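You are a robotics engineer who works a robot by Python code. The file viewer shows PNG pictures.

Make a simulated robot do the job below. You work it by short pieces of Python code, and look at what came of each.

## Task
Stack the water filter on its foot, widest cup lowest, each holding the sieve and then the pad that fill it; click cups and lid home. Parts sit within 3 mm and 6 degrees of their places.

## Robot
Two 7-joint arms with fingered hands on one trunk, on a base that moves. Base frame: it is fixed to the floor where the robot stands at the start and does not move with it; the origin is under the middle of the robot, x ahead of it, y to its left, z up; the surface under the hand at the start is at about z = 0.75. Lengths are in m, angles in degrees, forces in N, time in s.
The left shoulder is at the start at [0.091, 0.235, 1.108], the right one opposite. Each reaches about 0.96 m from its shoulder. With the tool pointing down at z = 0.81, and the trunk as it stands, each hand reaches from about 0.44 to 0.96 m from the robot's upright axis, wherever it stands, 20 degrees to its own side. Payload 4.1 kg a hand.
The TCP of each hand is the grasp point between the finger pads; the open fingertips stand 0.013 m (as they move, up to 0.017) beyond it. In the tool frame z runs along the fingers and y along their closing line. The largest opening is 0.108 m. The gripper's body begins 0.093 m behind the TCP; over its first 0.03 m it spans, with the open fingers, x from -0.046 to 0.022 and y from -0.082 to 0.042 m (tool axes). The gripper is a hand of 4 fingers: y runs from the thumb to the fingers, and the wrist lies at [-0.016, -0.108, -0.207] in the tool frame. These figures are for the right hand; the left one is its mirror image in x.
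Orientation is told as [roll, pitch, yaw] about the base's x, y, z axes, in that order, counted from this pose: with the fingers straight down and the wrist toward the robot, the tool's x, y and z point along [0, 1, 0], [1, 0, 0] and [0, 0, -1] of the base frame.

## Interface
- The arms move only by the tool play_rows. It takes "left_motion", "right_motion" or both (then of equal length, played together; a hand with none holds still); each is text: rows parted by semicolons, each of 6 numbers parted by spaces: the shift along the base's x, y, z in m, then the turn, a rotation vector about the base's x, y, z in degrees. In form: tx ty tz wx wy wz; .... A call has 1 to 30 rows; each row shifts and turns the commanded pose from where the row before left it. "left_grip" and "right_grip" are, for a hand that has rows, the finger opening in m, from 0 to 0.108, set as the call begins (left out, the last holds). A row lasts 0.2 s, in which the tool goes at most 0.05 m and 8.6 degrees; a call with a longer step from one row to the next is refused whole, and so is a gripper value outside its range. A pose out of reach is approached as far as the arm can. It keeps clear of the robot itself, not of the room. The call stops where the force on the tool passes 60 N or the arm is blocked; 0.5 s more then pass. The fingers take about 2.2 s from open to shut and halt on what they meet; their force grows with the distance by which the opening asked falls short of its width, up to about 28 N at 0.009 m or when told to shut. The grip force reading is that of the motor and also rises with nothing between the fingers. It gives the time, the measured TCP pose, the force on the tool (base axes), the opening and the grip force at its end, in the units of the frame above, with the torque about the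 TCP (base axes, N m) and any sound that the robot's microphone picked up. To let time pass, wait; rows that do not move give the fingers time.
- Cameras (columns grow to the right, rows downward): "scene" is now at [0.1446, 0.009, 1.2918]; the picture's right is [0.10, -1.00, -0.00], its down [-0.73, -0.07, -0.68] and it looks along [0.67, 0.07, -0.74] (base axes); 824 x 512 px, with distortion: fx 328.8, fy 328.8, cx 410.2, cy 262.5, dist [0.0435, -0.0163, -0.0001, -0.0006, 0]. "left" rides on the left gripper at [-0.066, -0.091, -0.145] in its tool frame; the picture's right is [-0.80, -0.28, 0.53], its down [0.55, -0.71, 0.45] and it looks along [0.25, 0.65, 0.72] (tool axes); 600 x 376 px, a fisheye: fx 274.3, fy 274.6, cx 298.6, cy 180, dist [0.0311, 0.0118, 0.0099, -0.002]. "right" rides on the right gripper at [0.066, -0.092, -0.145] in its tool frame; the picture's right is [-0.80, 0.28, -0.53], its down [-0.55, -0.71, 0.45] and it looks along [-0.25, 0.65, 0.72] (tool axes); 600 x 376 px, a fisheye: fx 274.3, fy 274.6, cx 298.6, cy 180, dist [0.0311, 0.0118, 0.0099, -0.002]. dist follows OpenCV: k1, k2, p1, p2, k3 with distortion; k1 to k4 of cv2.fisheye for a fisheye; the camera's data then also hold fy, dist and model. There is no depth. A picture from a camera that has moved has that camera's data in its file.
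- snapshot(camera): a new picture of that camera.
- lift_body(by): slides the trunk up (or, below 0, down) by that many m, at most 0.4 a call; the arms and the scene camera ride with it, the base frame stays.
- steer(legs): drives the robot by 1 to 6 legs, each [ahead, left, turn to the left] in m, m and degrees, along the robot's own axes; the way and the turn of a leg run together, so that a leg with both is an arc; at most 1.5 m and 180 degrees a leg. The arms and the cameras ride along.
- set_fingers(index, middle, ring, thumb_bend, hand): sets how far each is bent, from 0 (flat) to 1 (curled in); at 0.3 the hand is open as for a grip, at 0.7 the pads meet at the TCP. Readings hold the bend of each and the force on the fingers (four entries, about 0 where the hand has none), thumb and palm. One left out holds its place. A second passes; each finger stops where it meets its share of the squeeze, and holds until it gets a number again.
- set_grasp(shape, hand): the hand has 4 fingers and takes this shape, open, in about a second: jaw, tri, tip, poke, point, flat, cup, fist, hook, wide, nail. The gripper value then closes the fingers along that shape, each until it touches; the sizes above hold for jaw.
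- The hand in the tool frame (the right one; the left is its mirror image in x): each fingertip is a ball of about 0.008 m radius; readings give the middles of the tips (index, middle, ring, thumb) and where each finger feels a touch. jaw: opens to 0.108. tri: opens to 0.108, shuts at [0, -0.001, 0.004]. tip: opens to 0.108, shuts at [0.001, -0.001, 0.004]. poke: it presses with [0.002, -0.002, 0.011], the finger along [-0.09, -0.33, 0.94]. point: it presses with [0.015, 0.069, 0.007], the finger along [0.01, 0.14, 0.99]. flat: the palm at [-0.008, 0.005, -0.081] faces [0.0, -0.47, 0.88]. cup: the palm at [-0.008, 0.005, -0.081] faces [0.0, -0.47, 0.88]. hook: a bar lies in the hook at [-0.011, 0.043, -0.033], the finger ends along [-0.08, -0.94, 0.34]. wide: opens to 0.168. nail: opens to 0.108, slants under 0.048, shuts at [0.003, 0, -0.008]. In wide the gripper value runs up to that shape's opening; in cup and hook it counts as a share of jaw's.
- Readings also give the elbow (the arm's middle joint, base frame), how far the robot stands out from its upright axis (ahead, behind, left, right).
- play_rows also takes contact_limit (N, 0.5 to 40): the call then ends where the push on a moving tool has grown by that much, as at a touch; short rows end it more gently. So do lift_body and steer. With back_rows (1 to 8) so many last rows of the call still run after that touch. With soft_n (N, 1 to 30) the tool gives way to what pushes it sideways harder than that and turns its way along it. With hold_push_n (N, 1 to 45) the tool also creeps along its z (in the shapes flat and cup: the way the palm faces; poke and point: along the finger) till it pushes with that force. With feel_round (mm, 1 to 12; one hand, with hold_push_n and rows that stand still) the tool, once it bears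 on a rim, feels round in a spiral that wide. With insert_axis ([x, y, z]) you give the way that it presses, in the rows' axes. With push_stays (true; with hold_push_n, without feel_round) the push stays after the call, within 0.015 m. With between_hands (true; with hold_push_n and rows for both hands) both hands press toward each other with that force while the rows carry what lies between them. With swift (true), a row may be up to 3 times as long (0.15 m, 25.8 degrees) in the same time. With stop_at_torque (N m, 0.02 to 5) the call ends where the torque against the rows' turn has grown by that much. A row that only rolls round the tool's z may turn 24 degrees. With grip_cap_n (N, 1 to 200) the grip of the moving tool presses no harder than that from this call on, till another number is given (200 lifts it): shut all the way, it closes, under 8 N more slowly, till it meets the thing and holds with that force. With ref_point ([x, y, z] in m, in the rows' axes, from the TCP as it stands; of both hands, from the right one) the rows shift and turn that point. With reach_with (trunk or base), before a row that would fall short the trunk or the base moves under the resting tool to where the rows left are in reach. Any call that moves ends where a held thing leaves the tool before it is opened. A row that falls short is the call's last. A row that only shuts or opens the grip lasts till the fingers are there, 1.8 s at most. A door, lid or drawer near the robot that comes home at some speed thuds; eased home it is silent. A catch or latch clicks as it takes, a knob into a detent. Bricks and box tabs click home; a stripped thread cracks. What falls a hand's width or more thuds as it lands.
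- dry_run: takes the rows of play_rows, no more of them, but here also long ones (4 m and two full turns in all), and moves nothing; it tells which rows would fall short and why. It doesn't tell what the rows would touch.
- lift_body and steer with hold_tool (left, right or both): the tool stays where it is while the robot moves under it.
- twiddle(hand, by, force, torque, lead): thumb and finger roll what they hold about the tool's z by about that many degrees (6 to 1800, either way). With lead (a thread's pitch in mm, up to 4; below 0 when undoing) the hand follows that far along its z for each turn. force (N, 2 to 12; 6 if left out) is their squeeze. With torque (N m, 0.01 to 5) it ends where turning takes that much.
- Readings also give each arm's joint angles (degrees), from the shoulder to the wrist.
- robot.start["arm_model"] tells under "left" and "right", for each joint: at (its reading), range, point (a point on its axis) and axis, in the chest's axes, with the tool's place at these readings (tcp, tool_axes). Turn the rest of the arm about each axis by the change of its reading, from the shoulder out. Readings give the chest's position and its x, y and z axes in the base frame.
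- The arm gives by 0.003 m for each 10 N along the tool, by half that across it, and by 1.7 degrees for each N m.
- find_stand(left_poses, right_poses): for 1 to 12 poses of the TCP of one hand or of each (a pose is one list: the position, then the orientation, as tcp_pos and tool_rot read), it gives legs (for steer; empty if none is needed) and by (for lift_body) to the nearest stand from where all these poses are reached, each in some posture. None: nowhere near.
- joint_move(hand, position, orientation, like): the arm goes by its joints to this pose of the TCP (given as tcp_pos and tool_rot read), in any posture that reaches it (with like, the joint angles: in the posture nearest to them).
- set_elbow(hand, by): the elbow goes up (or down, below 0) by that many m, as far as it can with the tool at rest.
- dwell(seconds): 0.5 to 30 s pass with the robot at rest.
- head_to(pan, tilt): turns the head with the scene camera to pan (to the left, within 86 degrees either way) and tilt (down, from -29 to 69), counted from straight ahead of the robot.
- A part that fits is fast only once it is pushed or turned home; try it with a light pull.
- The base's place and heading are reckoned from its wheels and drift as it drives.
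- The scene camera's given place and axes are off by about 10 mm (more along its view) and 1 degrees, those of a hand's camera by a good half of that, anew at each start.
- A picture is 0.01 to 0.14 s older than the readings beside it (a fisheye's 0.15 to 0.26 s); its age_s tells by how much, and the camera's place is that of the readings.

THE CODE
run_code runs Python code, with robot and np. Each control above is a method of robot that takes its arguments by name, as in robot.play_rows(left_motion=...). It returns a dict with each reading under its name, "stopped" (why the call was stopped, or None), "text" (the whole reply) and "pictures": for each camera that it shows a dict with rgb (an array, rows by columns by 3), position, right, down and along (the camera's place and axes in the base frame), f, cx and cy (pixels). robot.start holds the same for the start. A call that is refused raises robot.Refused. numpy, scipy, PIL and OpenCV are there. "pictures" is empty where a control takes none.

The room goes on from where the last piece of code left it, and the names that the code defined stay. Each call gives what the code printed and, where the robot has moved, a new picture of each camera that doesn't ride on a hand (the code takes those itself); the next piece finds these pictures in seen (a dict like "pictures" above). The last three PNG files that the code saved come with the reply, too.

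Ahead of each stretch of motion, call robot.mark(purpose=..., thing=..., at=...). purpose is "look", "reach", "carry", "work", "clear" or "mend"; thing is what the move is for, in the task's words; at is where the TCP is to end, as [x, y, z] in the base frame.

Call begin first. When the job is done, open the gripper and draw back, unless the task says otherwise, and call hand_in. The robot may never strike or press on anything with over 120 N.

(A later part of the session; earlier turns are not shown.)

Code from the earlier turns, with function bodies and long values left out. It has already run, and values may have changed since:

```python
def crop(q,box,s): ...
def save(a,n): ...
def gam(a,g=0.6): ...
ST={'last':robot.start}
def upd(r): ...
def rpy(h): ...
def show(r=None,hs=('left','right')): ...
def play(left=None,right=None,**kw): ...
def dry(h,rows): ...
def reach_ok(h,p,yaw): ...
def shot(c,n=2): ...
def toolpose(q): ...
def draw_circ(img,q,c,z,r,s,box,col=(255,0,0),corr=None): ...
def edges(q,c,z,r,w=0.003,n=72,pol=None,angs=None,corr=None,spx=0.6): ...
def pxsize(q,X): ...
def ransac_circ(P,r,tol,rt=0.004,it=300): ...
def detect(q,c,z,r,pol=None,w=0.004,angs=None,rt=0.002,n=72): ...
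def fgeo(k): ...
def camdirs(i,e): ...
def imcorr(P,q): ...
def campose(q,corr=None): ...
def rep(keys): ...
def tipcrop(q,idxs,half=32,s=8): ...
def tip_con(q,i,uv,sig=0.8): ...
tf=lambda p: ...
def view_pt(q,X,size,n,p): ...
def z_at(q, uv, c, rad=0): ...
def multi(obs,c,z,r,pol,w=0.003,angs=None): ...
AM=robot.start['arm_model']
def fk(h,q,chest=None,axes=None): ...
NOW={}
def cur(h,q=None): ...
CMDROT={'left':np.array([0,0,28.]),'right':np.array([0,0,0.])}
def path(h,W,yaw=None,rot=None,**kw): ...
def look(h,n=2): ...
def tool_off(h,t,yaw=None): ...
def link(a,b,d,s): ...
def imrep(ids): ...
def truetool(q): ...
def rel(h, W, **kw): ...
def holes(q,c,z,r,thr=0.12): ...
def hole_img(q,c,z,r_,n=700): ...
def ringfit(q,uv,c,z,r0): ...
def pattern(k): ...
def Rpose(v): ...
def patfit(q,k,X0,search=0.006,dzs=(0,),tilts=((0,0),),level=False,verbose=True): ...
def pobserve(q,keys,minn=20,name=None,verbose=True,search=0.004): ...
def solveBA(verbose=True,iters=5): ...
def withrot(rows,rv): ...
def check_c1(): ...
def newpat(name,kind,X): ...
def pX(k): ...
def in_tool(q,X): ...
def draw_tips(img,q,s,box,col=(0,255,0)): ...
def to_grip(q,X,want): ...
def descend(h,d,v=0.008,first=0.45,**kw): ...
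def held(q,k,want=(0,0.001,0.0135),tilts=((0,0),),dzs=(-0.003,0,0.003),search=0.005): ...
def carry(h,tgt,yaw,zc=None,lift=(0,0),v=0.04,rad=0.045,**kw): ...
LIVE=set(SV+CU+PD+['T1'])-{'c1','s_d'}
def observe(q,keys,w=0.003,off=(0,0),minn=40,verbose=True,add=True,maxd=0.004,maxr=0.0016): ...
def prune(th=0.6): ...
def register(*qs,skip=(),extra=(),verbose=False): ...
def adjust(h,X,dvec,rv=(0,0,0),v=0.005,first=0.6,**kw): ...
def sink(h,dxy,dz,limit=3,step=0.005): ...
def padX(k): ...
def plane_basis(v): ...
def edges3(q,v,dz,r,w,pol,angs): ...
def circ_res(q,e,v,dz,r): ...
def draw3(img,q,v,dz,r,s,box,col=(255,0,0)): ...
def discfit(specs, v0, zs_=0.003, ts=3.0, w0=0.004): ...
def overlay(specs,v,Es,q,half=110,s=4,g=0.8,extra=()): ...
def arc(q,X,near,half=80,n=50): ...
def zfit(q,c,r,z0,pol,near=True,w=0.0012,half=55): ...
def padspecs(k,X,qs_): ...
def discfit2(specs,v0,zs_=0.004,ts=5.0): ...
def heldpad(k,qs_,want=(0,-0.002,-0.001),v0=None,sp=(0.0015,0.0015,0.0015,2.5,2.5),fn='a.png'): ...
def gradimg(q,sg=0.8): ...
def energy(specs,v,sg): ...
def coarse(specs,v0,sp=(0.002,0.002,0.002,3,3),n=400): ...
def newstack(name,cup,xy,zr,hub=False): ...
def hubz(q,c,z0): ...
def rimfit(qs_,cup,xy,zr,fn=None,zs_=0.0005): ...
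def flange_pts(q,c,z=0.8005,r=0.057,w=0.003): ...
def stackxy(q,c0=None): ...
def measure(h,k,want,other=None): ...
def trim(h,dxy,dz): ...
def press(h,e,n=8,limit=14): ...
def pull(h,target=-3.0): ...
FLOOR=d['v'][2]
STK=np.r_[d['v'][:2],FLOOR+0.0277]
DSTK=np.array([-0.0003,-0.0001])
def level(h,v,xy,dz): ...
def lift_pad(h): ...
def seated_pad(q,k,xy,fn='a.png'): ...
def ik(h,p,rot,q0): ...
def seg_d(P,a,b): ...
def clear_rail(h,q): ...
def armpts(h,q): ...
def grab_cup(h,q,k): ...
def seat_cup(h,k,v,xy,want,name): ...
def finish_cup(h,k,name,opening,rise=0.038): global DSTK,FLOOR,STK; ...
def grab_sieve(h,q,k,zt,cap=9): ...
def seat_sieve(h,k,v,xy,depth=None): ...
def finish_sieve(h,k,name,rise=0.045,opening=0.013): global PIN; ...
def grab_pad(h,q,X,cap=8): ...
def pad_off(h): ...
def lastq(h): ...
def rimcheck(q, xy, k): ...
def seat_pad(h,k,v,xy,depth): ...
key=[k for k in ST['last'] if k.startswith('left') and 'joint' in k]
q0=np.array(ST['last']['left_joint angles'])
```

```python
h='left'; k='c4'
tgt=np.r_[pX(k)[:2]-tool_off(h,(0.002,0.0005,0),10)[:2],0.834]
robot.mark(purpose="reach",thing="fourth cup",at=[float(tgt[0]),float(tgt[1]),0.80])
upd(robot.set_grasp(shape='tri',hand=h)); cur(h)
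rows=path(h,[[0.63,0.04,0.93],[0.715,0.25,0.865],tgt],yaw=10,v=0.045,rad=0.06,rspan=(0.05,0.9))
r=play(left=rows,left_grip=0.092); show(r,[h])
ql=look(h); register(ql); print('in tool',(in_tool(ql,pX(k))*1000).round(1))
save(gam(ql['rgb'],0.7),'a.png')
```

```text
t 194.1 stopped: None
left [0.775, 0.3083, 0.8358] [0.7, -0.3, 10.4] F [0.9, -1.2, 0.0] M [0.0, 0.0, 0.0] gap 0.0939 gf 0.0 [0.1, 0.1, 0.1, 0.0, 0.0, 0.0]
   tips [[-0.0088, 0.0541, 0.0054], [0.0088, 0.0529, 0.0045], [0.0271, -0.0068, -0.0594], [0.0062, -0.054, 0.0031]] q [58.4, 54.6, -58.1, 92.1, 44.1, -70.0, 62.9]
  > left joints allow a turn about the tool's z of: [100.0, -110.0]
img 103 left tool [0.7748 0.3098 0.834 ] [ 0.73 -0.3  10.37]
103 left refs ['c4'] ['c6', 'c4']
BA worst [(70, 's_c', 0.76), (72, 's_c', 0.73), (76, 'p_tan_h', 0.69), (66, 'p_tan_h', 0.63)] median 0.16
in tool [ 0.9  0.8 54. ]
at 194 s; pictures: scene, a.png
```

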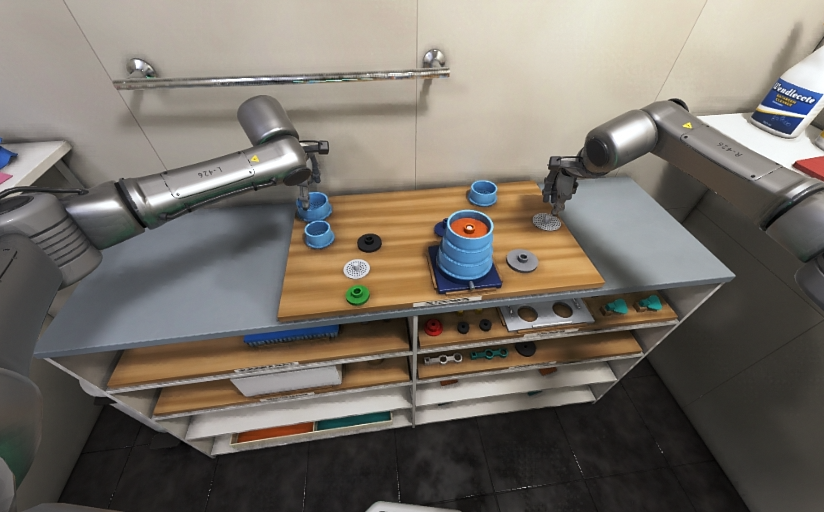

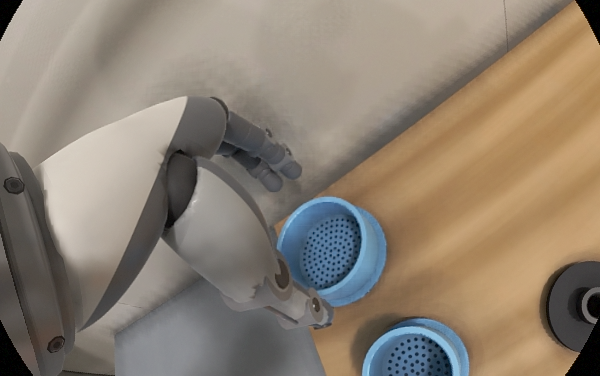

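```python
ok=grab_cup('left',ql,'c4'); print(ok)
ql=look('left'); save(gam(ql['rgb'],0.7),'a.png'); d=held(ql,'c4',want=(0.002,0,0.0195))
```

```text
descend [  0.6  -0.5 -34.5]
t 195.6 stopped: None
left [0.7747, 0.3079, 0.7994] [0.7, -0.3, 10.3] F [-0.5, -0.1, 0.5] M [0.01, 0.01, -0.02] gap 0.0939 gf 0.0 [0.0, 0.1, 0.0, 0.0, 0.0, 0.0]
   tips [[-0.0088, 0.0541, 0.0054], [0.0088, 0.0529, 0.0045], [0.0271, -0.0068, -0.0594], [0.0062, -0.054, 0.0031]] q [56.7, 53.6, -60.3, 90.6, 41.7, -66.8, 64.4]
  > left joints allow a turn about the tool's z of: [90.0, -100.0]
t 197.5 stopped: None
left [0.7747, 0.3078, 0.7995] [0.7, -0.3, 10.3] F [-0.5, -0.1, -0.1] M [0.01, 0.01, -0.01] gap 0.0692 gf 28.0 [10.7, 10.4, 0.1, 0.0, 21.2, 0.1]
   tips [[-0.0102, 0.0404, 0.0037], [0.0098, 0.0408, 0.0041], [0.0262, -0.0064, -0.0616], [0.0053, -0.0438, 0.0032]] q [56.7, 53.6, -60.3, 90.7, 41.7, -66.8, 64.4]
  > left_mean force: [0.0, -0.22, 0.11]
  > left_touch: [[-0.0084, 0.0348, 0.0038], [0.0081, 0.0363, 0.0049], -, [0.0039, -0.0376, 0.0026]]
  > right_mean force: [0.08, -0.06, -0.08]
  > left joints allow a turn about the tool's z of: [90.0, -100.0]
True
img 104 left tool [0.7725 0.3106 0.7994] [ 0.65 -0.26 10.38]
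pat 104 c4 n 88 / 126 rms 0.11 [0.7719 0.3135 0.781 ] tilt [ 0.06 -0.1 ] ph 43.2 sdz 0.16
   in tool [ 2.7 -0.1 18.4]
at 198 s; pictures: scene, a.png
```

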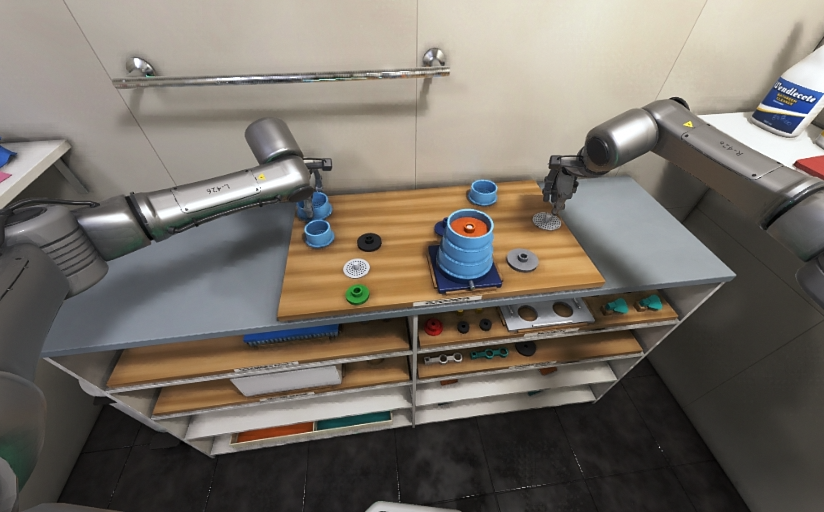

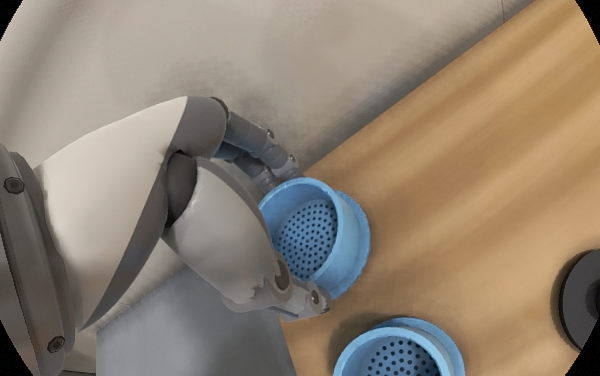

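```python
h='left'; k='c4'; want=(0.0027,0,0.0184)
xy=STK[:2]-DSTK
tgt=np.r_[xy,STK[2]+0.040]-tool_off(h,(0.0027,0,0),-25)
robot.mark(purpose="carry",thing="fourth cup",at=[float(tgt[0]),float(tgt[1]),float(STK[2]+0.023)])
p=NOW[h][0]; zc=tgt[2]+0.022
rows=path(h,[[p[0]-0.002,p[1]-0.004,0.858],[0.68,0.14,zc-0.008],[tgt[0],tgt[1],zc],tgt],yaw=-25,v=0.04,rad=0.04,rspan=(0.12,0.9)); print(len(rows))
r=play(left=rows); show(r,[h])
q,v,xy=measure(h,k,want); print('off',((v[:2]-xy)*1000).round(1),'gap',(v[2]-0.0088-STK[2])*1000)
save(gam(q['rgb'],0.7),'a.png')
```

```text
15
t 201.8 stopped: None
left [0.6203, -0.06, 0.9377] [0.3, -0.3, -24.6] F [-0.7, -0.3, -0.4] M [0.01, 0.02, 0.01] gap 0.0633 gf 28.2 [13.4, 13.3, 0.0, 0.0, 26.6, 0.0]
   tips [[-0.0099, 0.0387, 0.0037], [0.01, 0.0408, 0.0045], [0.0271, -0.0039, -0.0709], [0.0049, -0.0428, 0.0029]] q [76.2, 32.1, -63.0, 113.9, 49.8, -85.9, 68.0]
  > left_touch: [[-0.009, 0.0351, 0.0036], [0.0089, 0.0357, 0.0034], -, [0.0043, -0.0383, 0.0034]]
  > left joints allow a turn about the tool's z of: [210.0, -140.0]
img 105 left tool [ 0.6174 -0.0594  0.9358] [  0.42  -0.11 -24.62]
105 left refs ['p_grey', 's_e', 'p_black', 'p_grey_h', 'p_black_h'] ['s_e']
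BA worst [(70, 's_c', 0.76), (72, 's_c', 0.73), (76, 'p_tan_h', 0.69), (66, 'p_tan_h', 0.63)] median 0.16
stack 105 left [ 0.6179 -0.058 ] inl 58 sd [0.07 0.07]
pat 105 c4 n 89 / 126 rms 0.09 [ 0.6196 -0.0575  0.9172] tilt [0.27 0.17] ph 8.5 sdz 0.16
   in tool [ 2.5  0.3 18.4]
off [1.8 0.5] gap 12.19263075820698
at 202 s; pictures: scene, a.png
```

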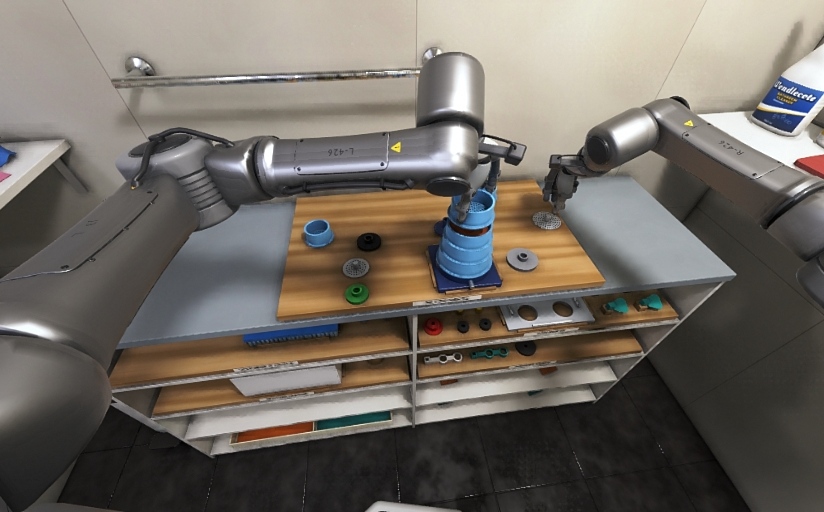

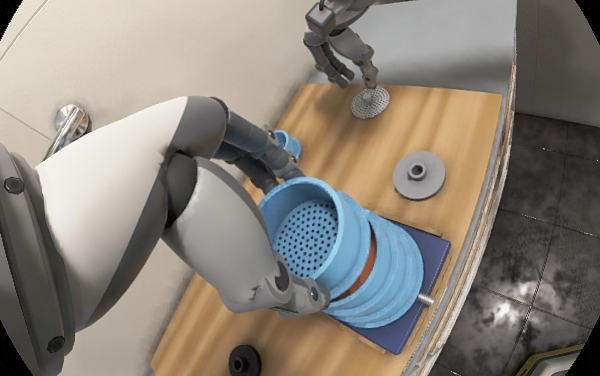

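```python
print(DSTK)
q,v,xy,sn=seat_cup(h,k,v,xy,want,'fourth cup'); print(sn)
save(gam(crop(q,(190,130,430,376),4),0.7),'a.png')
```

```text
[-0.00022249  0.00021428]
img 106 left tool [ 0.6169 -0.06    0.9278] [  0.39  -0.28 -24.66]
106 left refs ['p_grey', 's_e', 'p_black', 'p_grey_h', 'p_black_h'] ['s_e']
BA worst [(70, 's_c', 0.76), (72, 's_c', 0.73), (76, 'p_tan_h', 0.69), (66, 'p_tan_h', 0.63)] median 0.16
stack 106 left [ 0.6178 -0.0579] inl 59 sd [0.07 0.08]
pat 106 c4 n 89 / 126 rms 0.09 [ 0.6182 -0.0581  0.9082] tilt [-0.03  0.36] ph 7.8 sdz 0.16
   in tool [ 2.   0.3 18.5]
off [ 0.4 -0.2] gap 3.2
t 205.4 stopped: stopped in row 10 (left hand): the force on the tool changed by as much as was asked; the commanded pose now lies on the row's line, as far along as the tool got
left [0.6166, -0.0626, 0.918] [0.4, -0.4, -24.6] F [0.0, 0.1, 2.0] M [-0.02, -0.11, -0.03] gap 0.0624 gf 28.0 [14.9, 13.6, 0.0, 0.1, 26.7, 0.0]
   tips [[-0.0105, 0.0389, 0.0046], [0.0103, 0.0412, 0.0044], [0.0271, -0.0039, -0.0709], [0.0052, -0.0439, 0.0024]] q [75.0, 31.9, -64.8, 113.9, 47.8, -84.5, 68.8]
  > left_touch: [[-0.0083, 0.035, 0.0045], [0.009, 0.0358, 0.0036], -, [0.0035, -0.0389, 0.0028]]
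  > left joints allow a turn about the tool's z of: [210.0, -140.0]
  > heard: snap
  > stopped in row 10 (left hand): the force on the tool changed by as much as was asked; the commanded pose now lies on the row's line, as far along as the tool got
img 107 left tool [ 0.6159 -0.0597  0.9173] [  0.42  -0.31 -24.65]
107 left refs ['p_grey', 's_e', 'p_black', 'p_grey_h', 'p_black_h'] ['s_e']
BA worst [(70, 's_c', 0.76), (72, 's_c', 0.74), (76, 'p_tan_h', 0.69), (66, 'p_tan_h', 0.63)] median 0.16
stack 107 left [ 0.6177 -0.0578] inl 59 sd [0.06 0.07]
pat 107 c4 n 89 / 126 rms 0.09 [ 0.6178 -0.0579  0.8986] tilt [ 0.1  -0.04] ph 8.5 sdz 0.16
   in tool [ 2.7 -0.2 18.1]
off [ 0.1 -0. ] floor above rim 2.4
True
at 205 s; pictures: scene, a.png
```

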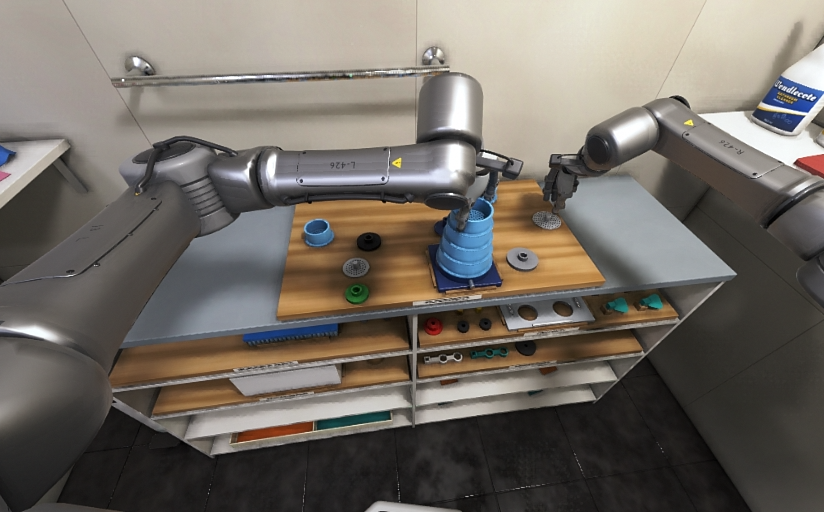

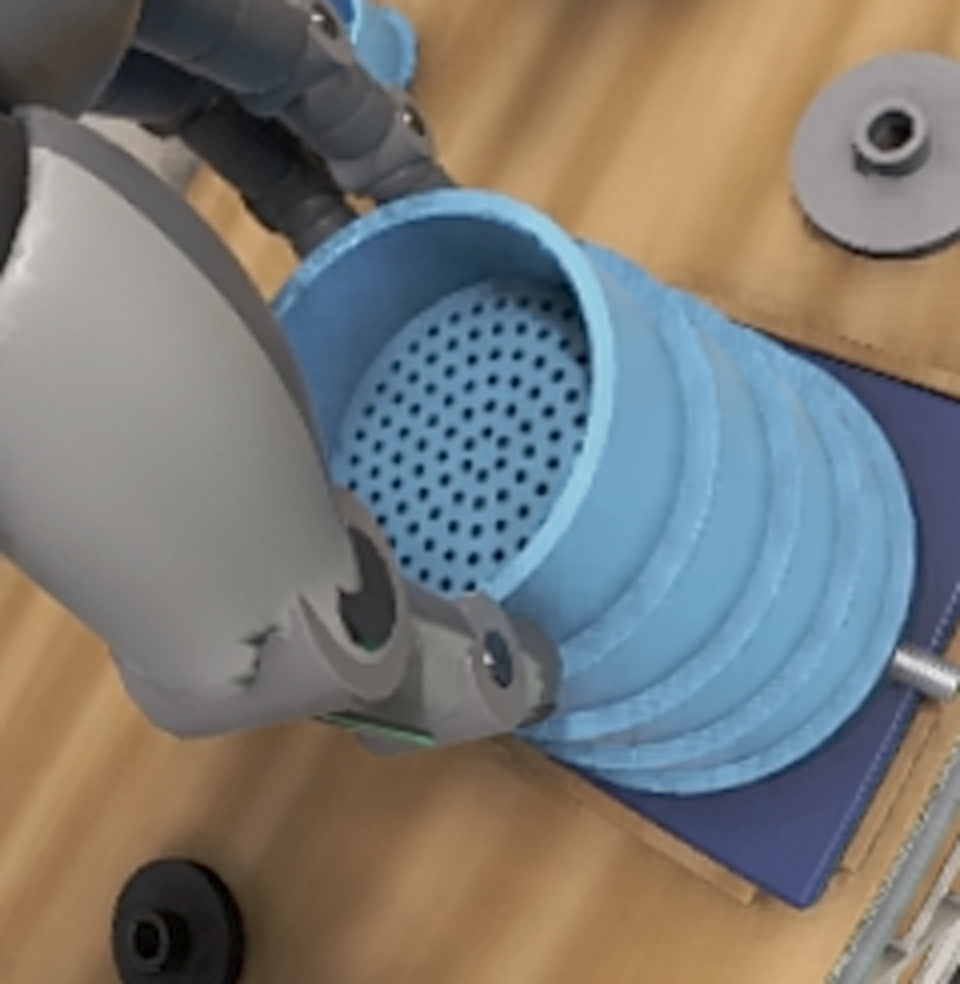

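```python
ql=finish_cup('left','c4','fourth cup',0.088); print(FLOOR,STK,DSTK)
save(gam(crop(ql,(190,130,430,376),4),0.7),'a.png')
```

```text
pull 2.5 mm [-0.39, 0.66, -1.89] [] None
t 208.3 stopped: None
left [0.6184, -0.0623, 0.9183] [0.5, -0.3, -24.7] F [-0.5, 0.4, 0.1] M [0.0, -0.02, 0.03] gap 0.0888 gf 0.0 [0.0, 0.1, 0.0, 0.0, 0.0, 0.1]
   tips [[-0.0103, 0.051, 0.0053], [0.0087, 0.0513, 0.0047], [0.0269, -0.0085, -0.0605], [0.0061, -0.052, 0.0035]] q [75.1, 31.9, -64.7, 113.9, 48.1, -84.7, 68.8]
  > left_mean force: [0.2, -0.06, -0.81]
  > right_mean force: [-0.09, 0.11, 0.0]
  > left joints allow a turn about the tool's z of: [210.0, -140.0]
img 108 left tool [ 0.6162 -0.0606  0.9585] [  0.43  -0.19 -24.61]
108 left refs ['p_grey', 's_e', 'p_black', 'p_grey_h', 'p_black_h'] ['s_e']
BA worst [(70, 's_c', 0.76), (72, 's_c', 0.74), (76, 'p_tan_h', 0.69), (66, 'p_tan_h', 0.63)] median 0.16
stack 108 left [ 0.6176 -0.0579] inl 59 sd [0.07 0.08]
pat 108 c4 n 104 / 126 rms 0.07 [ 0.6176 -0.058   0.8993] tilt [ 0.04 -0.01] ph 8.5 sdz 0.19
pitch 30.8
0.8992753980967375 [ 0.61757409 -0.05797994  0.9269754 ] [-2.97040631e-05 -8.18497228e-05]
at 210 s; pictures: scene, a.png
```

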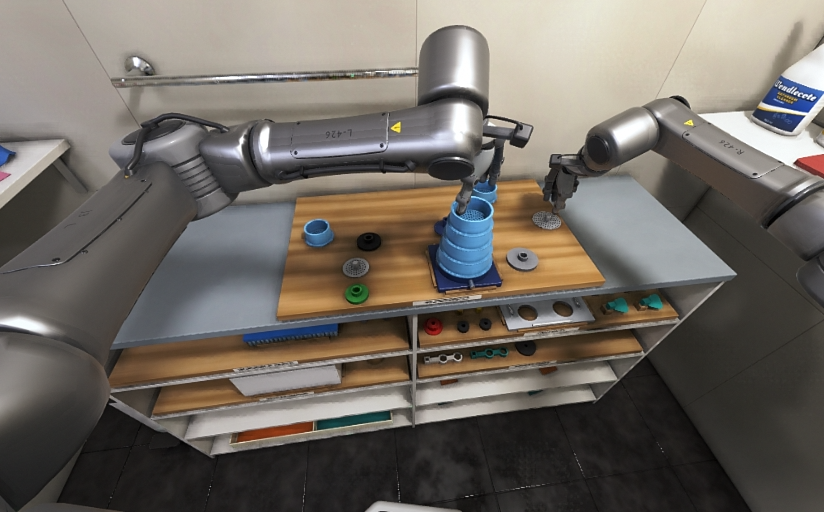

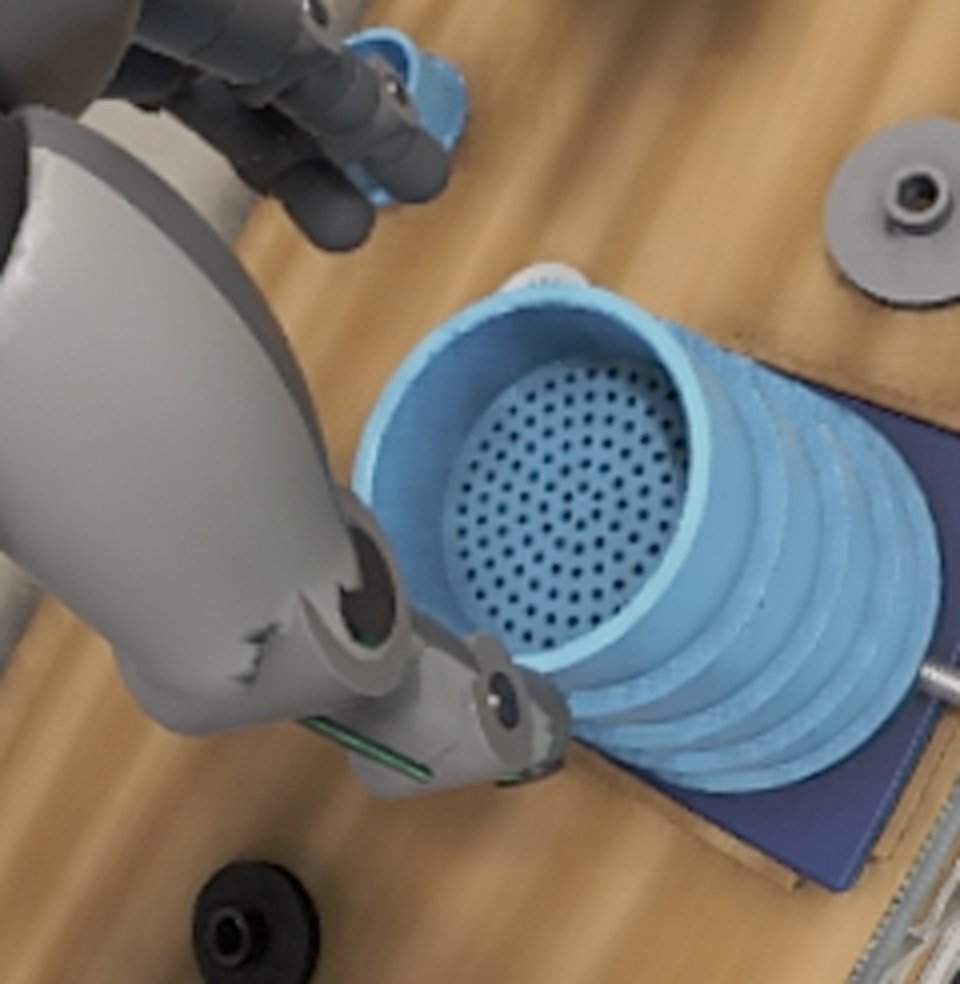

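```python
h='left'; tgt=np.r_[pX('s_f')[:2],0.822]
robot.mark(purpose="clear",thing="fourth cup",at=[float(x) for x in tgt])
rows=path(h,[[0.605,0.07,0.958],[tgt[0],tgt[1]-0.01,0.87],tgt],yaw=-20,v=0.04,rad=0.05)
r=play(left=rows,left_grip=0.032); show(r,[h])
ql=look('left'); qr=look('right'); register(ql,qr)
print('s_e in right tool',(in_tool(qr,pX('s_e'))*1000).round(1),'s_f in left',(in_tool(ql,pX('s_f'))*1000).round(1))
save(gam(ql['rgb'],0.7),'a.png'); save(gam(qr['rgb'],0.7),'b.png')
```

```text
t 212.6 stopped: None
left [0.5957, 0.1686, 0.8222] [0.4, -0.2, -19.9] F [-0.1, 0.6, 0.4] M [-0.01, -0.02, 0.03] gap 0.0293 gf 0.0 [0.0, 0.1, 0.0, 0.0, 0.0, 0.1]
   tips [[-0.0099, 0.0238, 0.004], [0.0086, 0.0241, 0.004], [0.0269, -0.0085, -0.0605], [0.0023, -0.0242, 0.0036]] q [49.7, 59.0, -58.9, 128.2, 39.9, -71.8, 60.0]
  > left joints allow a turn about the tool's z of: [230.0, -100.0]
img 109 left tool [0.5948 0.171  0.8201] [  0.51  -0.05 -19.82]
img 110 right tool [ 0.7904 -0.2642  0.8255] [ 0.22 -0.27  0.34]
109 left refs ['p_green', 's_f', 's_c', 'p_black', 'p_green_h'] ['s_f']
110 right refs ['c5', 's_e', 's_c'] ['c5', 's_e', 's_c']
BA worst [(109, 'p_black', 1.18), (70, 's_c', 0.75), (72, 's_c', 0.74), (76, 'p_tan_h', 0.69)] median 0.16
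pruned [(109, 'p_black')]
BA worst [(70, 's_c', 0.73), (72, 's_c', 0.72), (76, 'p_tan_h', 0.64), (66, 'p_tan_h', 0.6)] median 0.16
s_e in right tool [-0.7 -1.3 50.3] s_f in left [-2.3 -1.1 45.3]
at 213 s; pictures: scene, a.png, b.png
```

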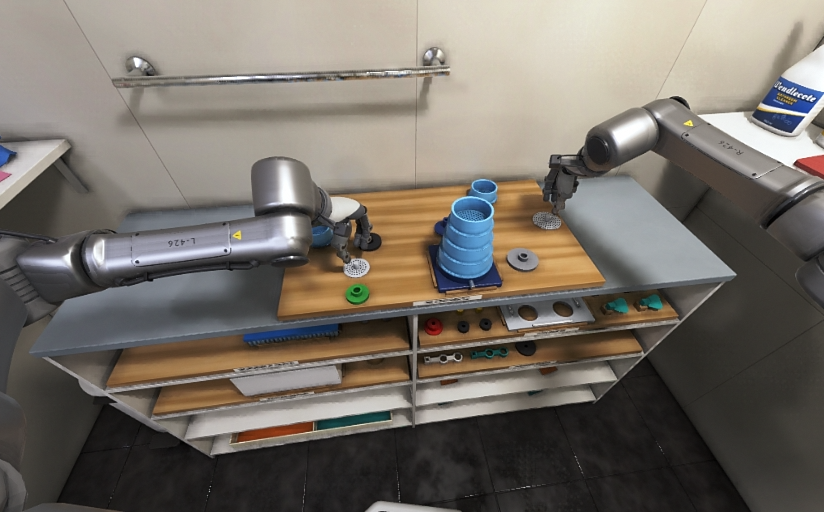

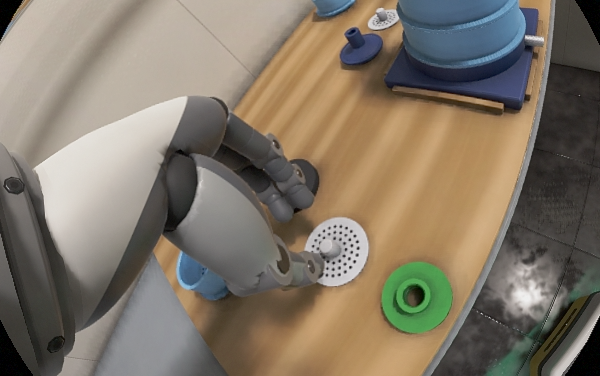

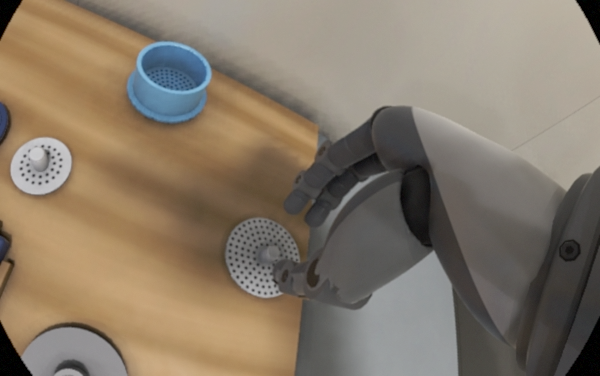

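```python
h='right'; k='s_e'
robot.mark(purpose="reach",thing="sieve for the fourth cup",at=[float(pX(k)[0]),float(pX(k)[1]),0.786])
ok=grab_sieve(h,qr,k,0.012,cap=6); print(ok)
q=look(h); d=held(q,k,want=(0,0.002,0.012)); save(gam(crop(q,(190,130,430,376),4),0.7),'a.png')
```

```text
descend [ -1.8  -0.6 -38.3]
t 215.0 stopped: None
right [0.7876, -0.2645, 0.7857] [0.2, -0.3, 0.5] F [-0.1, -0.3, 0.7] M [0.04, 0.03, -0.03] gap 0.0337 gf 0.1 [0.0, 0.0, 0.1, 0.0, 0.9, 0.0]
   tips [[0.0089, 0.022, 0.0044], [-0.0093, 0.0232, 0.0046], [-0.0268, -0.0082, -0.0593], [-0.0009, -0.0234, 0.0031]] q [60.7, 49.7, -52.2, 67.8, -123.1, 57.4, -149.3]
  > right_touch: [-, -, -, [0.002, -0.0272, 0.0126]]
  > right joints allow a turn about the tool's z of: [100.0, -10.0]
img 111 right tool [ 0.7896 -0.2654  0.7858] [ 0.26 -0.28  0.34]
111 right refs ['c5', 's_e', 's_c'] ['s_e', 's_c']
BA worst [(70, 's_c', 0.75), (72, 's_c', 0.74), (76, 'p_tan_h', 0.69), (66, 'p_tan_h', 0.63)] median 0.16
in tool [ 0.1  0.4 12. ]
t 215.7 stopped: None
right [0.788, -0.2641, 0.7858] [0.2, -0.3, 0.5] F [0.2, -0.3, 0.8] M [-0.01, 0.01, 0.03] gap 0.0226 gf 0.0 [0.3, 0.1, 0.0, 0.0, 0.4, 0.0]
   tips [[0.0096, 0.0155, 0.0043], [-0.0095, 0.0184, 0.0043], [-0.0268, -0.0082, -0.0593], [-0.001, -0.0201, 0.0026]] q [60.7, 49.6, -52.2, 67.7, -123.1, 57.5, -149.3]
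  > left_mean force: [0.26, 0.21, 0.14]
  > right_mean force: [-0.24, -0.3, 0.76]
  > right_touch: [-, -, -, [0.0029, -0.0229, 0.0126]]
  > right joints allow a turn about the tool's z of: [100.0, -10.0]
False
img 112 right tool [ 0.79   -0.2651  0.7858] [ 0.24 -0.26  0.36]
pat 112 s_e n 46 / 84 rms 0.11 [ 0.7921 -0.2648  0.7738] tilt [ 0.38 -0.17] ph 43.2 sdz 0.23
   in tool [ 0.2  2.  12.1]
at 216 s; pictures: scene, a.png
```

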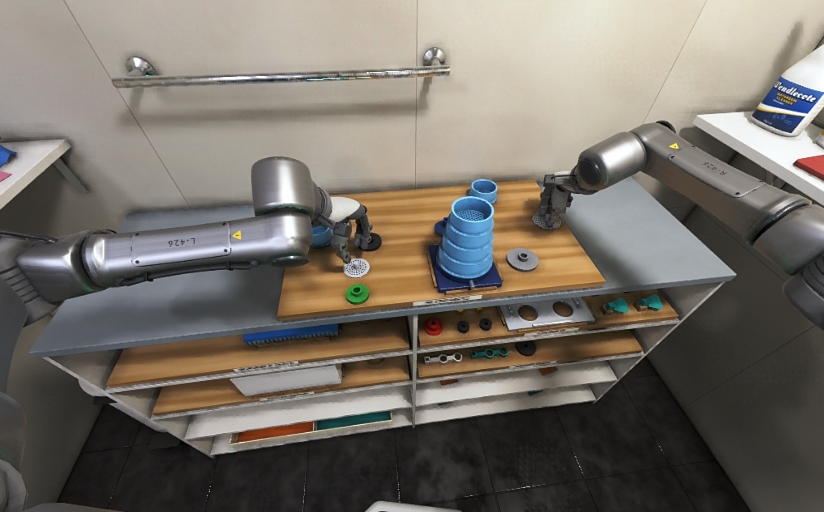

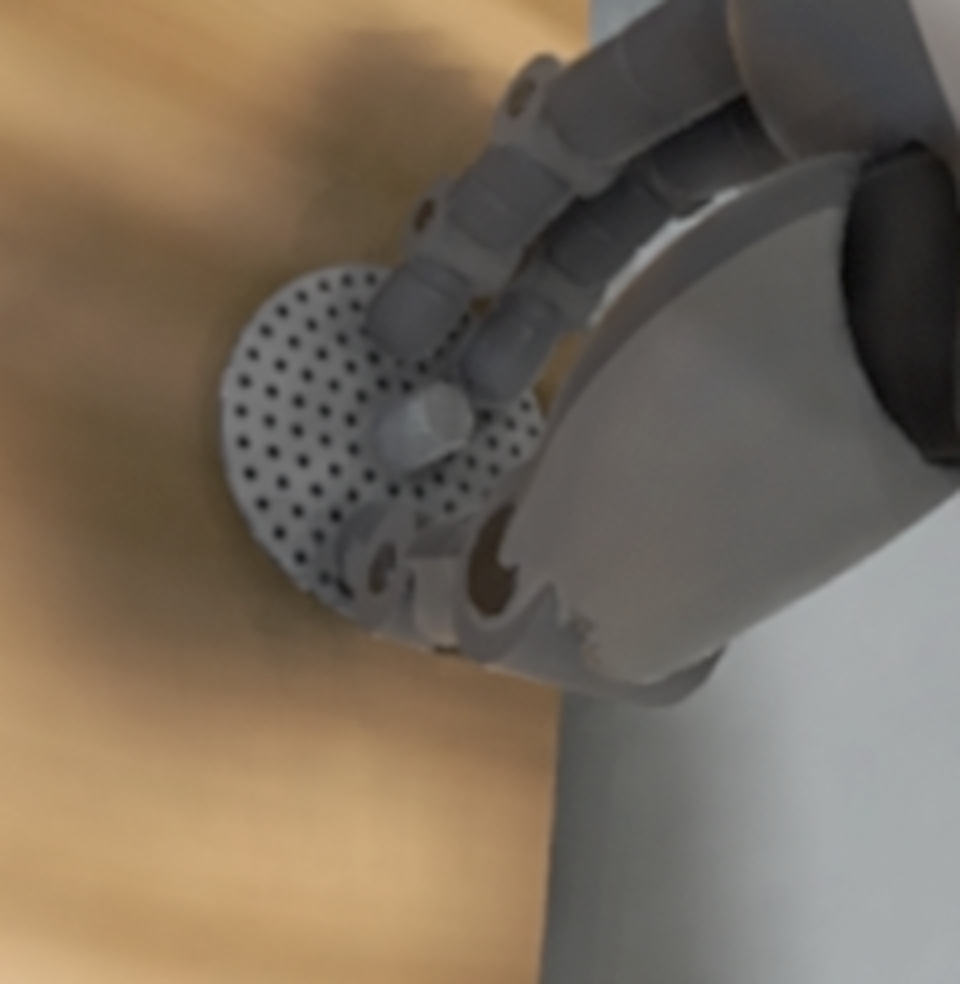

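```python
r=play(right=[[0,0,0.0007,0,0,0]]+[[0]*6]*4,right_grip=0.0,grip_cap_n=6.5); show(r,[h])
q=look(h); d=held(q,k,want=(0,0.002,0.012)); save(gam(crop(q,(190,130,430,376),4),0.7),'a.png')
```

```text
t 217.2 stopped: None
right [0.7888, -0.2649, 0.7851] [0.2, -0.3, 0.5] F [0.3, -0.3, 0.7] M [0.02, -0.03, 0.01] gap 0.0052 gf 4.8 [2.1, 1.9, 0.0, 0.0, 3.1, 0.0]
   tips [[0.0093, 0.0053, 0.0042], [-0.0086, 0.0067, 0.0041], [-0.0268, -0.0076, -0.0652], [0.0005, -0.0134, 0.0025]] q [60.8, 49.6, -52.2, 67.7, -123.1, 57.4, -149.4]
  > left_mean force: [0.01, -0.01, 0.19]
  > right_mean force: [0.19, 0.21, 0.41]
  > right_touch: [[0.0042, 0.0023, 0.0036], [-0.0046, 0.0035, 0.0037], -, [-0.0002, -0.0073, 0.003]]
  > right joints allow a turn about the tool's z of: [100.0, -10.0]
img 113 right tool [ 0.7901 -0.2653  0.7871] [ 0.19 -0.3   0.26]
pat 113 s_e n 35 / 84 rms 0.13 [ 0.788  -0.2652  0.7751] tilt [-0.23 -0.09] ph 43.2 sdz 0.24
   in tool [ 0.1 -2.1 12. ]
at 217 s; pictures: scene, a.png
```

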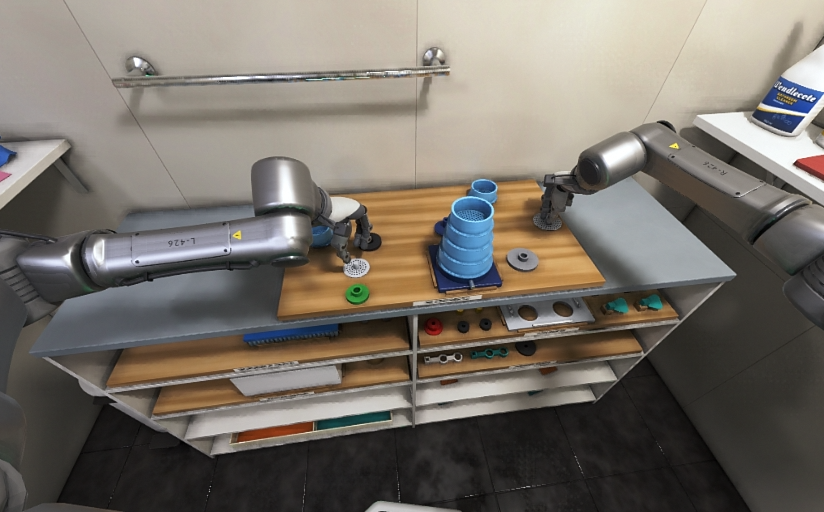

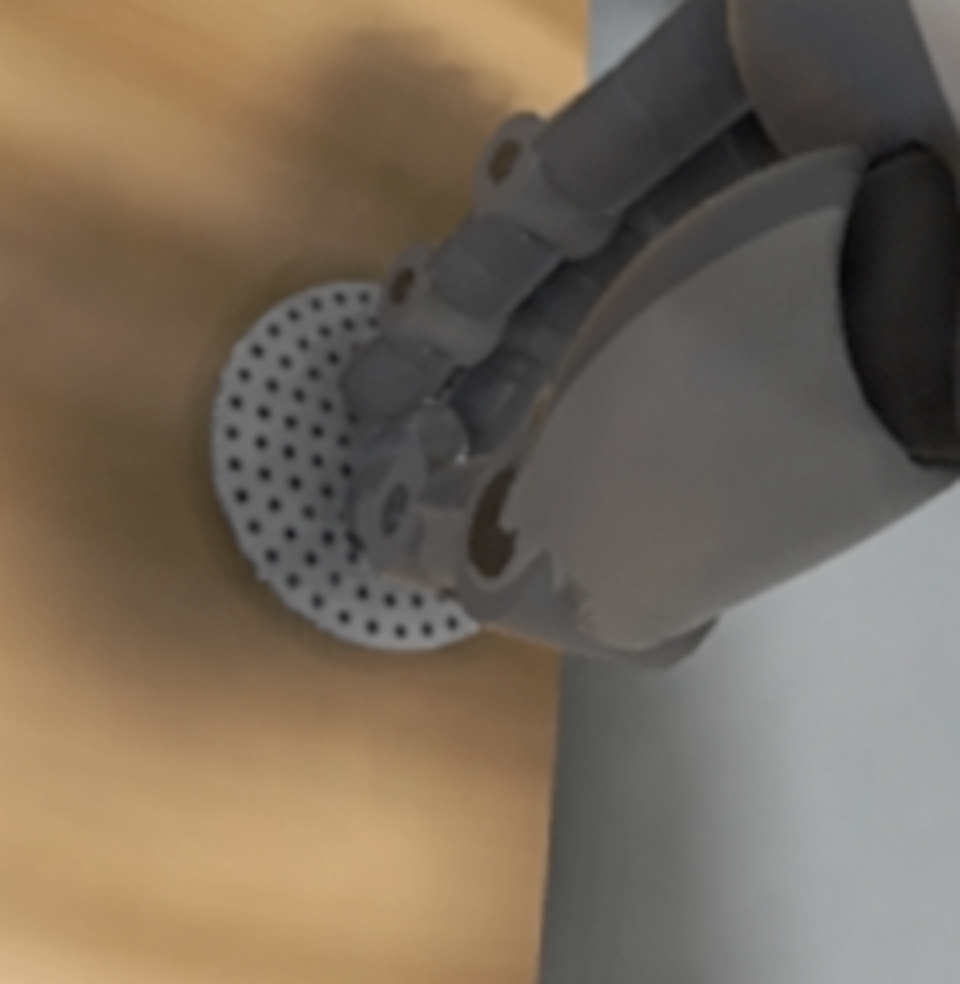

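```python
want=(0,-0.002,0.012); xy=STK[:2]
tgt=np.r_[xy,STK[2]+0.027]-tool_off(h,(0,-0.002,0),10)
robot.mark(purpose="carry",thing="sieve for the fourth cup",at=[float(tgt[0]),float(tgt[1]),float(FLOOR+0.016)])
p=NOW[h][0]; zc=tgt[2]+0.02
rows=path(h,[[p[0]-0.002,p[1]+0.002,0.85],[0.70,-0.17,zc],[tgt[0],tgt[1],zc],tgt],yaw=10,v=0.04,rad=0.04,rspan=(0.25,0.9)); print(len(rows))
r=play(right=rows); show(r,[h])
q,v,xy=measure(h,k,want); print('off',((v[:2]-xy-DSTK)*1000).round(1),'gap',(v[2]-0.003-STK[2])*1000)
save(gam(q['rgb'],0.7),'a.png')
```

```text
12
t 220.8 stopped: None
right [0.6178, -0.0565, 0.951] [0.3, -0.3, 10.5] F [0.0, -0.4, 0.7] M [-0.04, -0.01, 0.0] gap 0.0036 gf 6.4 [2.7, 2.8, 0.0, 0.1, 5.1, 0.0]
   tips [[0.0103, 0.0036, 0.0033], [-0.0098, 0.0077, 0.004], [-0.0266, -0.0036, -0.0698], [0.0002, -0.0134, 0.0029]] q [76.1, 46.6, -52.1, 104.5, -121.5, 86.7, -122.1]
  > right_touch: [[0.0052, 0.0017, 0.0036], [-0.0049, 0.003, 0.0039], -, [-0.0001, -0.007, 0.0036]]
  > right joints allow a turn about the tool's z of: [330.0, -40.0]
img 114 right tool [ 0.6184 -0.0563  0.9518] [ 0.27 -0.39 10.32]
114 right refs ['p_grey', 'p_green', 's_f', 'p_black', 'p_grey_h', 'p_green_h'] ['s_f']
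BA worst [(70, 's_c', 0.75), (72, 's_c', 0.74), (76, 'p_tan_h', 0.69), (66, 'p_tan_h', 0.63)] median 0.16
stack 114 right [ 0.6176 -0.0581] inl 57 sd [0.07 0.09]
pat 114 s_e n 34 / 84 rms 0.12 [ 0.6174 -0.0566  0.9401] tilt [-0.79  1.49] ph 53.0 sdz 0.25
   in tool [ 0.  -2.1 12.3]
off [-0.2  1.6] gap 10.149455420933485
at 221 s; pictures: scene, a.png
```

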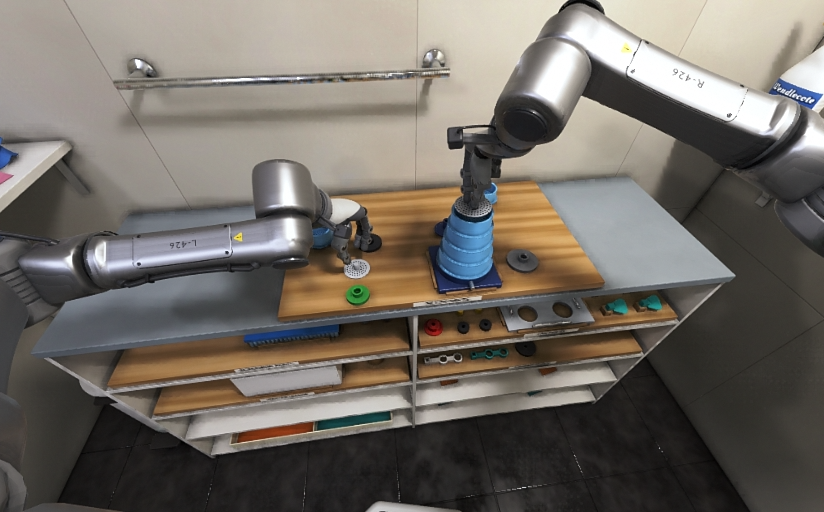

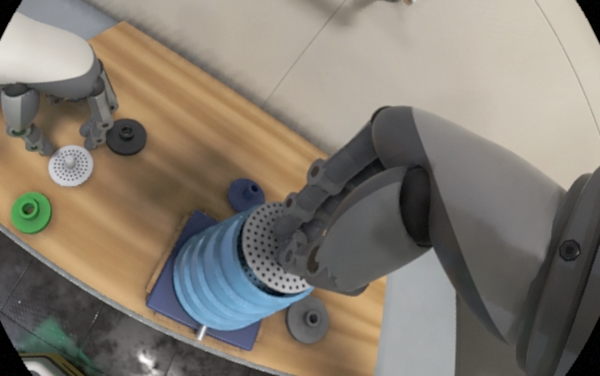

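```python
q,v,xy=seat_sieve(h,k,v,xy,depth=0.020)
save(gam(crop(q,(190,130,430,376),4),0.7),'a.png')
```

```text
img 115 right tool [ 0.6188 -0.0592  0.9457] [ 0.65 -1.96 10.33]
115 right refs ['p_grey', 'p_green', 's_f', 'p_black', 'p_grey_h', 'p_green_h', 'p_black_h'] ['s_f']
BA worst [(70, 's_c', 0.75), (72, 's_c', 0.74), (76, 'p_tan_h', 0.69), (66, 'p_tan_h', 0.63)] median 0.16
stack 115 right [ 0.6175 -0.058 ] inl 58 sd [0.07 0.08]
pat 115 s_e n 37 / 84 rms 0.13 [ 0.617  -0.059   0.9335] tilt [ 0.59 -0.51] ph 53.8 sdz 0.20
   in tool [ 0.2 -1.9 12.6]
off [-0.4 -0.9] gap 3.5
t 223.8 stopped: None
right [0.6194, -0.0577, 0.921] [0.5, -2.1, 10.5] F [-1.6, 0.8, 1.8] M [-0.04, -0.08, -0.02] gap 0.0046 gf 6.8 [3.4, 5.5, 0.0, 0.1, 5.1, 0.1]
   tips [[0.0096, 0.0033, 0.0037], [-0.0104, 0.0061, 0.0042], [-0.0266, -0.0036, -0.0698], [-0.0005, -0.0141, 0.0025]] q [73.0, 46.8, -53.8, 106.6, -125.8, 83.6, -120.2]
  > right_touch: [[0.0051, -0.0002, 0.0034], [-0.0052, 0.0019, 0.0046], -, [0.0006, -0.008, 0.0036]]
  > right joints allow a turn about the tool's z of: [310.0, -40.0]
img 116 right tool [ 0.6197 -0.058   0.9201] [ 0.52 -2.16 10.35]
116 right refs ['p_grey', 'p_green', 's_f', 'p_black', 'p_grey_h', 'p_green_h', 'p_black_h'] ['s_f']
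BA worst [(70, 's_c', 0.75), (72, 's_c', 0.74), (76, 'p_tan_h', 0.69), (66, 'p_tan_h', 0.63)] median 0.16
stack 116 right [ 0.6176 -0.0579] inl 54 sd [0.07 0.08]
pat 116 s_e n 28 / 84 rms 0.22 [ 0.6183 -0.0585  0.9077] tilt [2.19 1.17] ph 52.8 sdz 0.29
   in tool [ 0.1 -2.6 12.8]
off [ 0.7 -0.5] top over floor 8.4
at 224 s; pictures: scene, a.png
```

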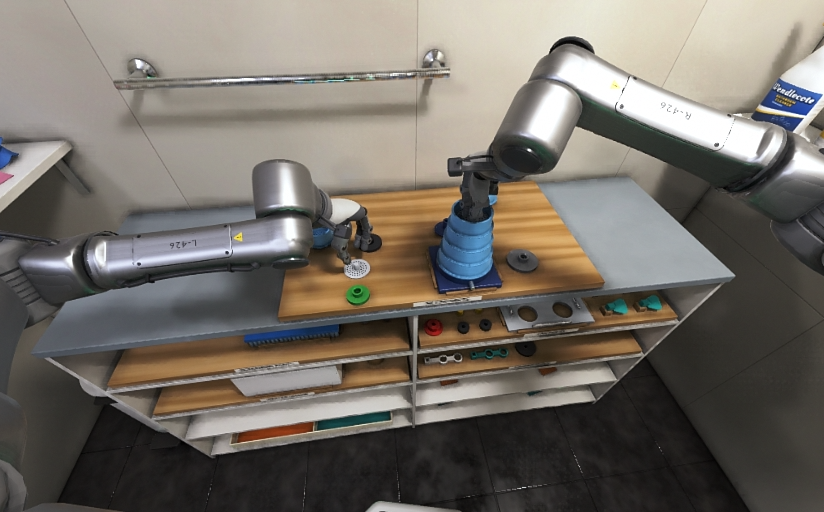

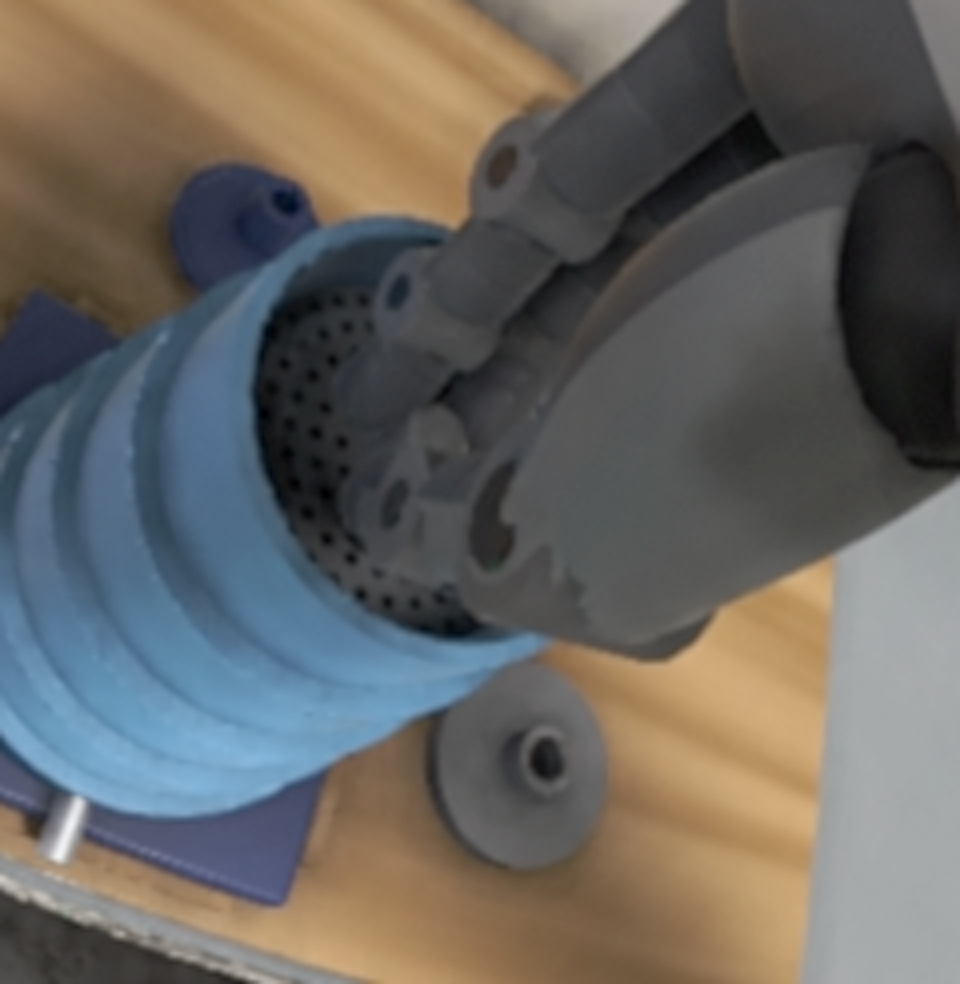

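```python
q,ok=finish_sieve(h,k,'sieve for the fourth cup',rise=0.042,opening=0.0125); print(ok)
```

```text
t 225.3 stopped: None
right [0.6194, -0.0578, 0.9195] [0.5, -2.1, 10.5] F [-2.8, 0.1, 1.4] M [0.0, -0.09, 0.01] gap 0.0108 gf 0.2 [0.2, 3.8, 0.0, 0.0, 0.0, 0.0]
   tips [[0.0091, 0.0088, 0.004], [-0.01, 0.0095, 0.0031], [-0.0266, -0.0036, -0.0698], [-0.0006, -0.0153, 0.0035]] q [73.0, 46.8, -53.8, 106.6, -125.8, 83.6, -120.2]
  > left_mean force: [-0.2, -0.26, -0.24]
  > right_mean force: [-2.21, 0.61, 1.36]
  > right_touch: [-, [-0.012, 0.0347, -0.0046], -, -]
  > right joints allow a turn about the tool's z of: [310.0, -40.0]
img 117 right tool [ 0.6207 -0.0589  0.9624] [ 0.5  -2.15 10.35]
117 right refs ['p_grey', 'p_green', 's_f', 'p_black', 'p_grey_h', 'p_green_h', 'p_black_h'] ['s_f']
BA worst [(70, 's_c', 0.75), (72, 's_c', 0.74), (76, 'p_tan_h', 0.68), (66, 'p_tan_h', 0.63)] median 0.16
stack 117 right [ 0.6206 -0.0584] inl 57 sd [0.08 0.1 ]
pat 117 s_e n 62 / 84 rms 0.12 [ 0.6192 -0.058   0.903 ] tilt [-0.47 -0.18] ph 0.5 sdz 0.26
sieve over floor 3.8 pin [-1.3  0.6]
True
at 227 s; pictures: scene, c.png
```

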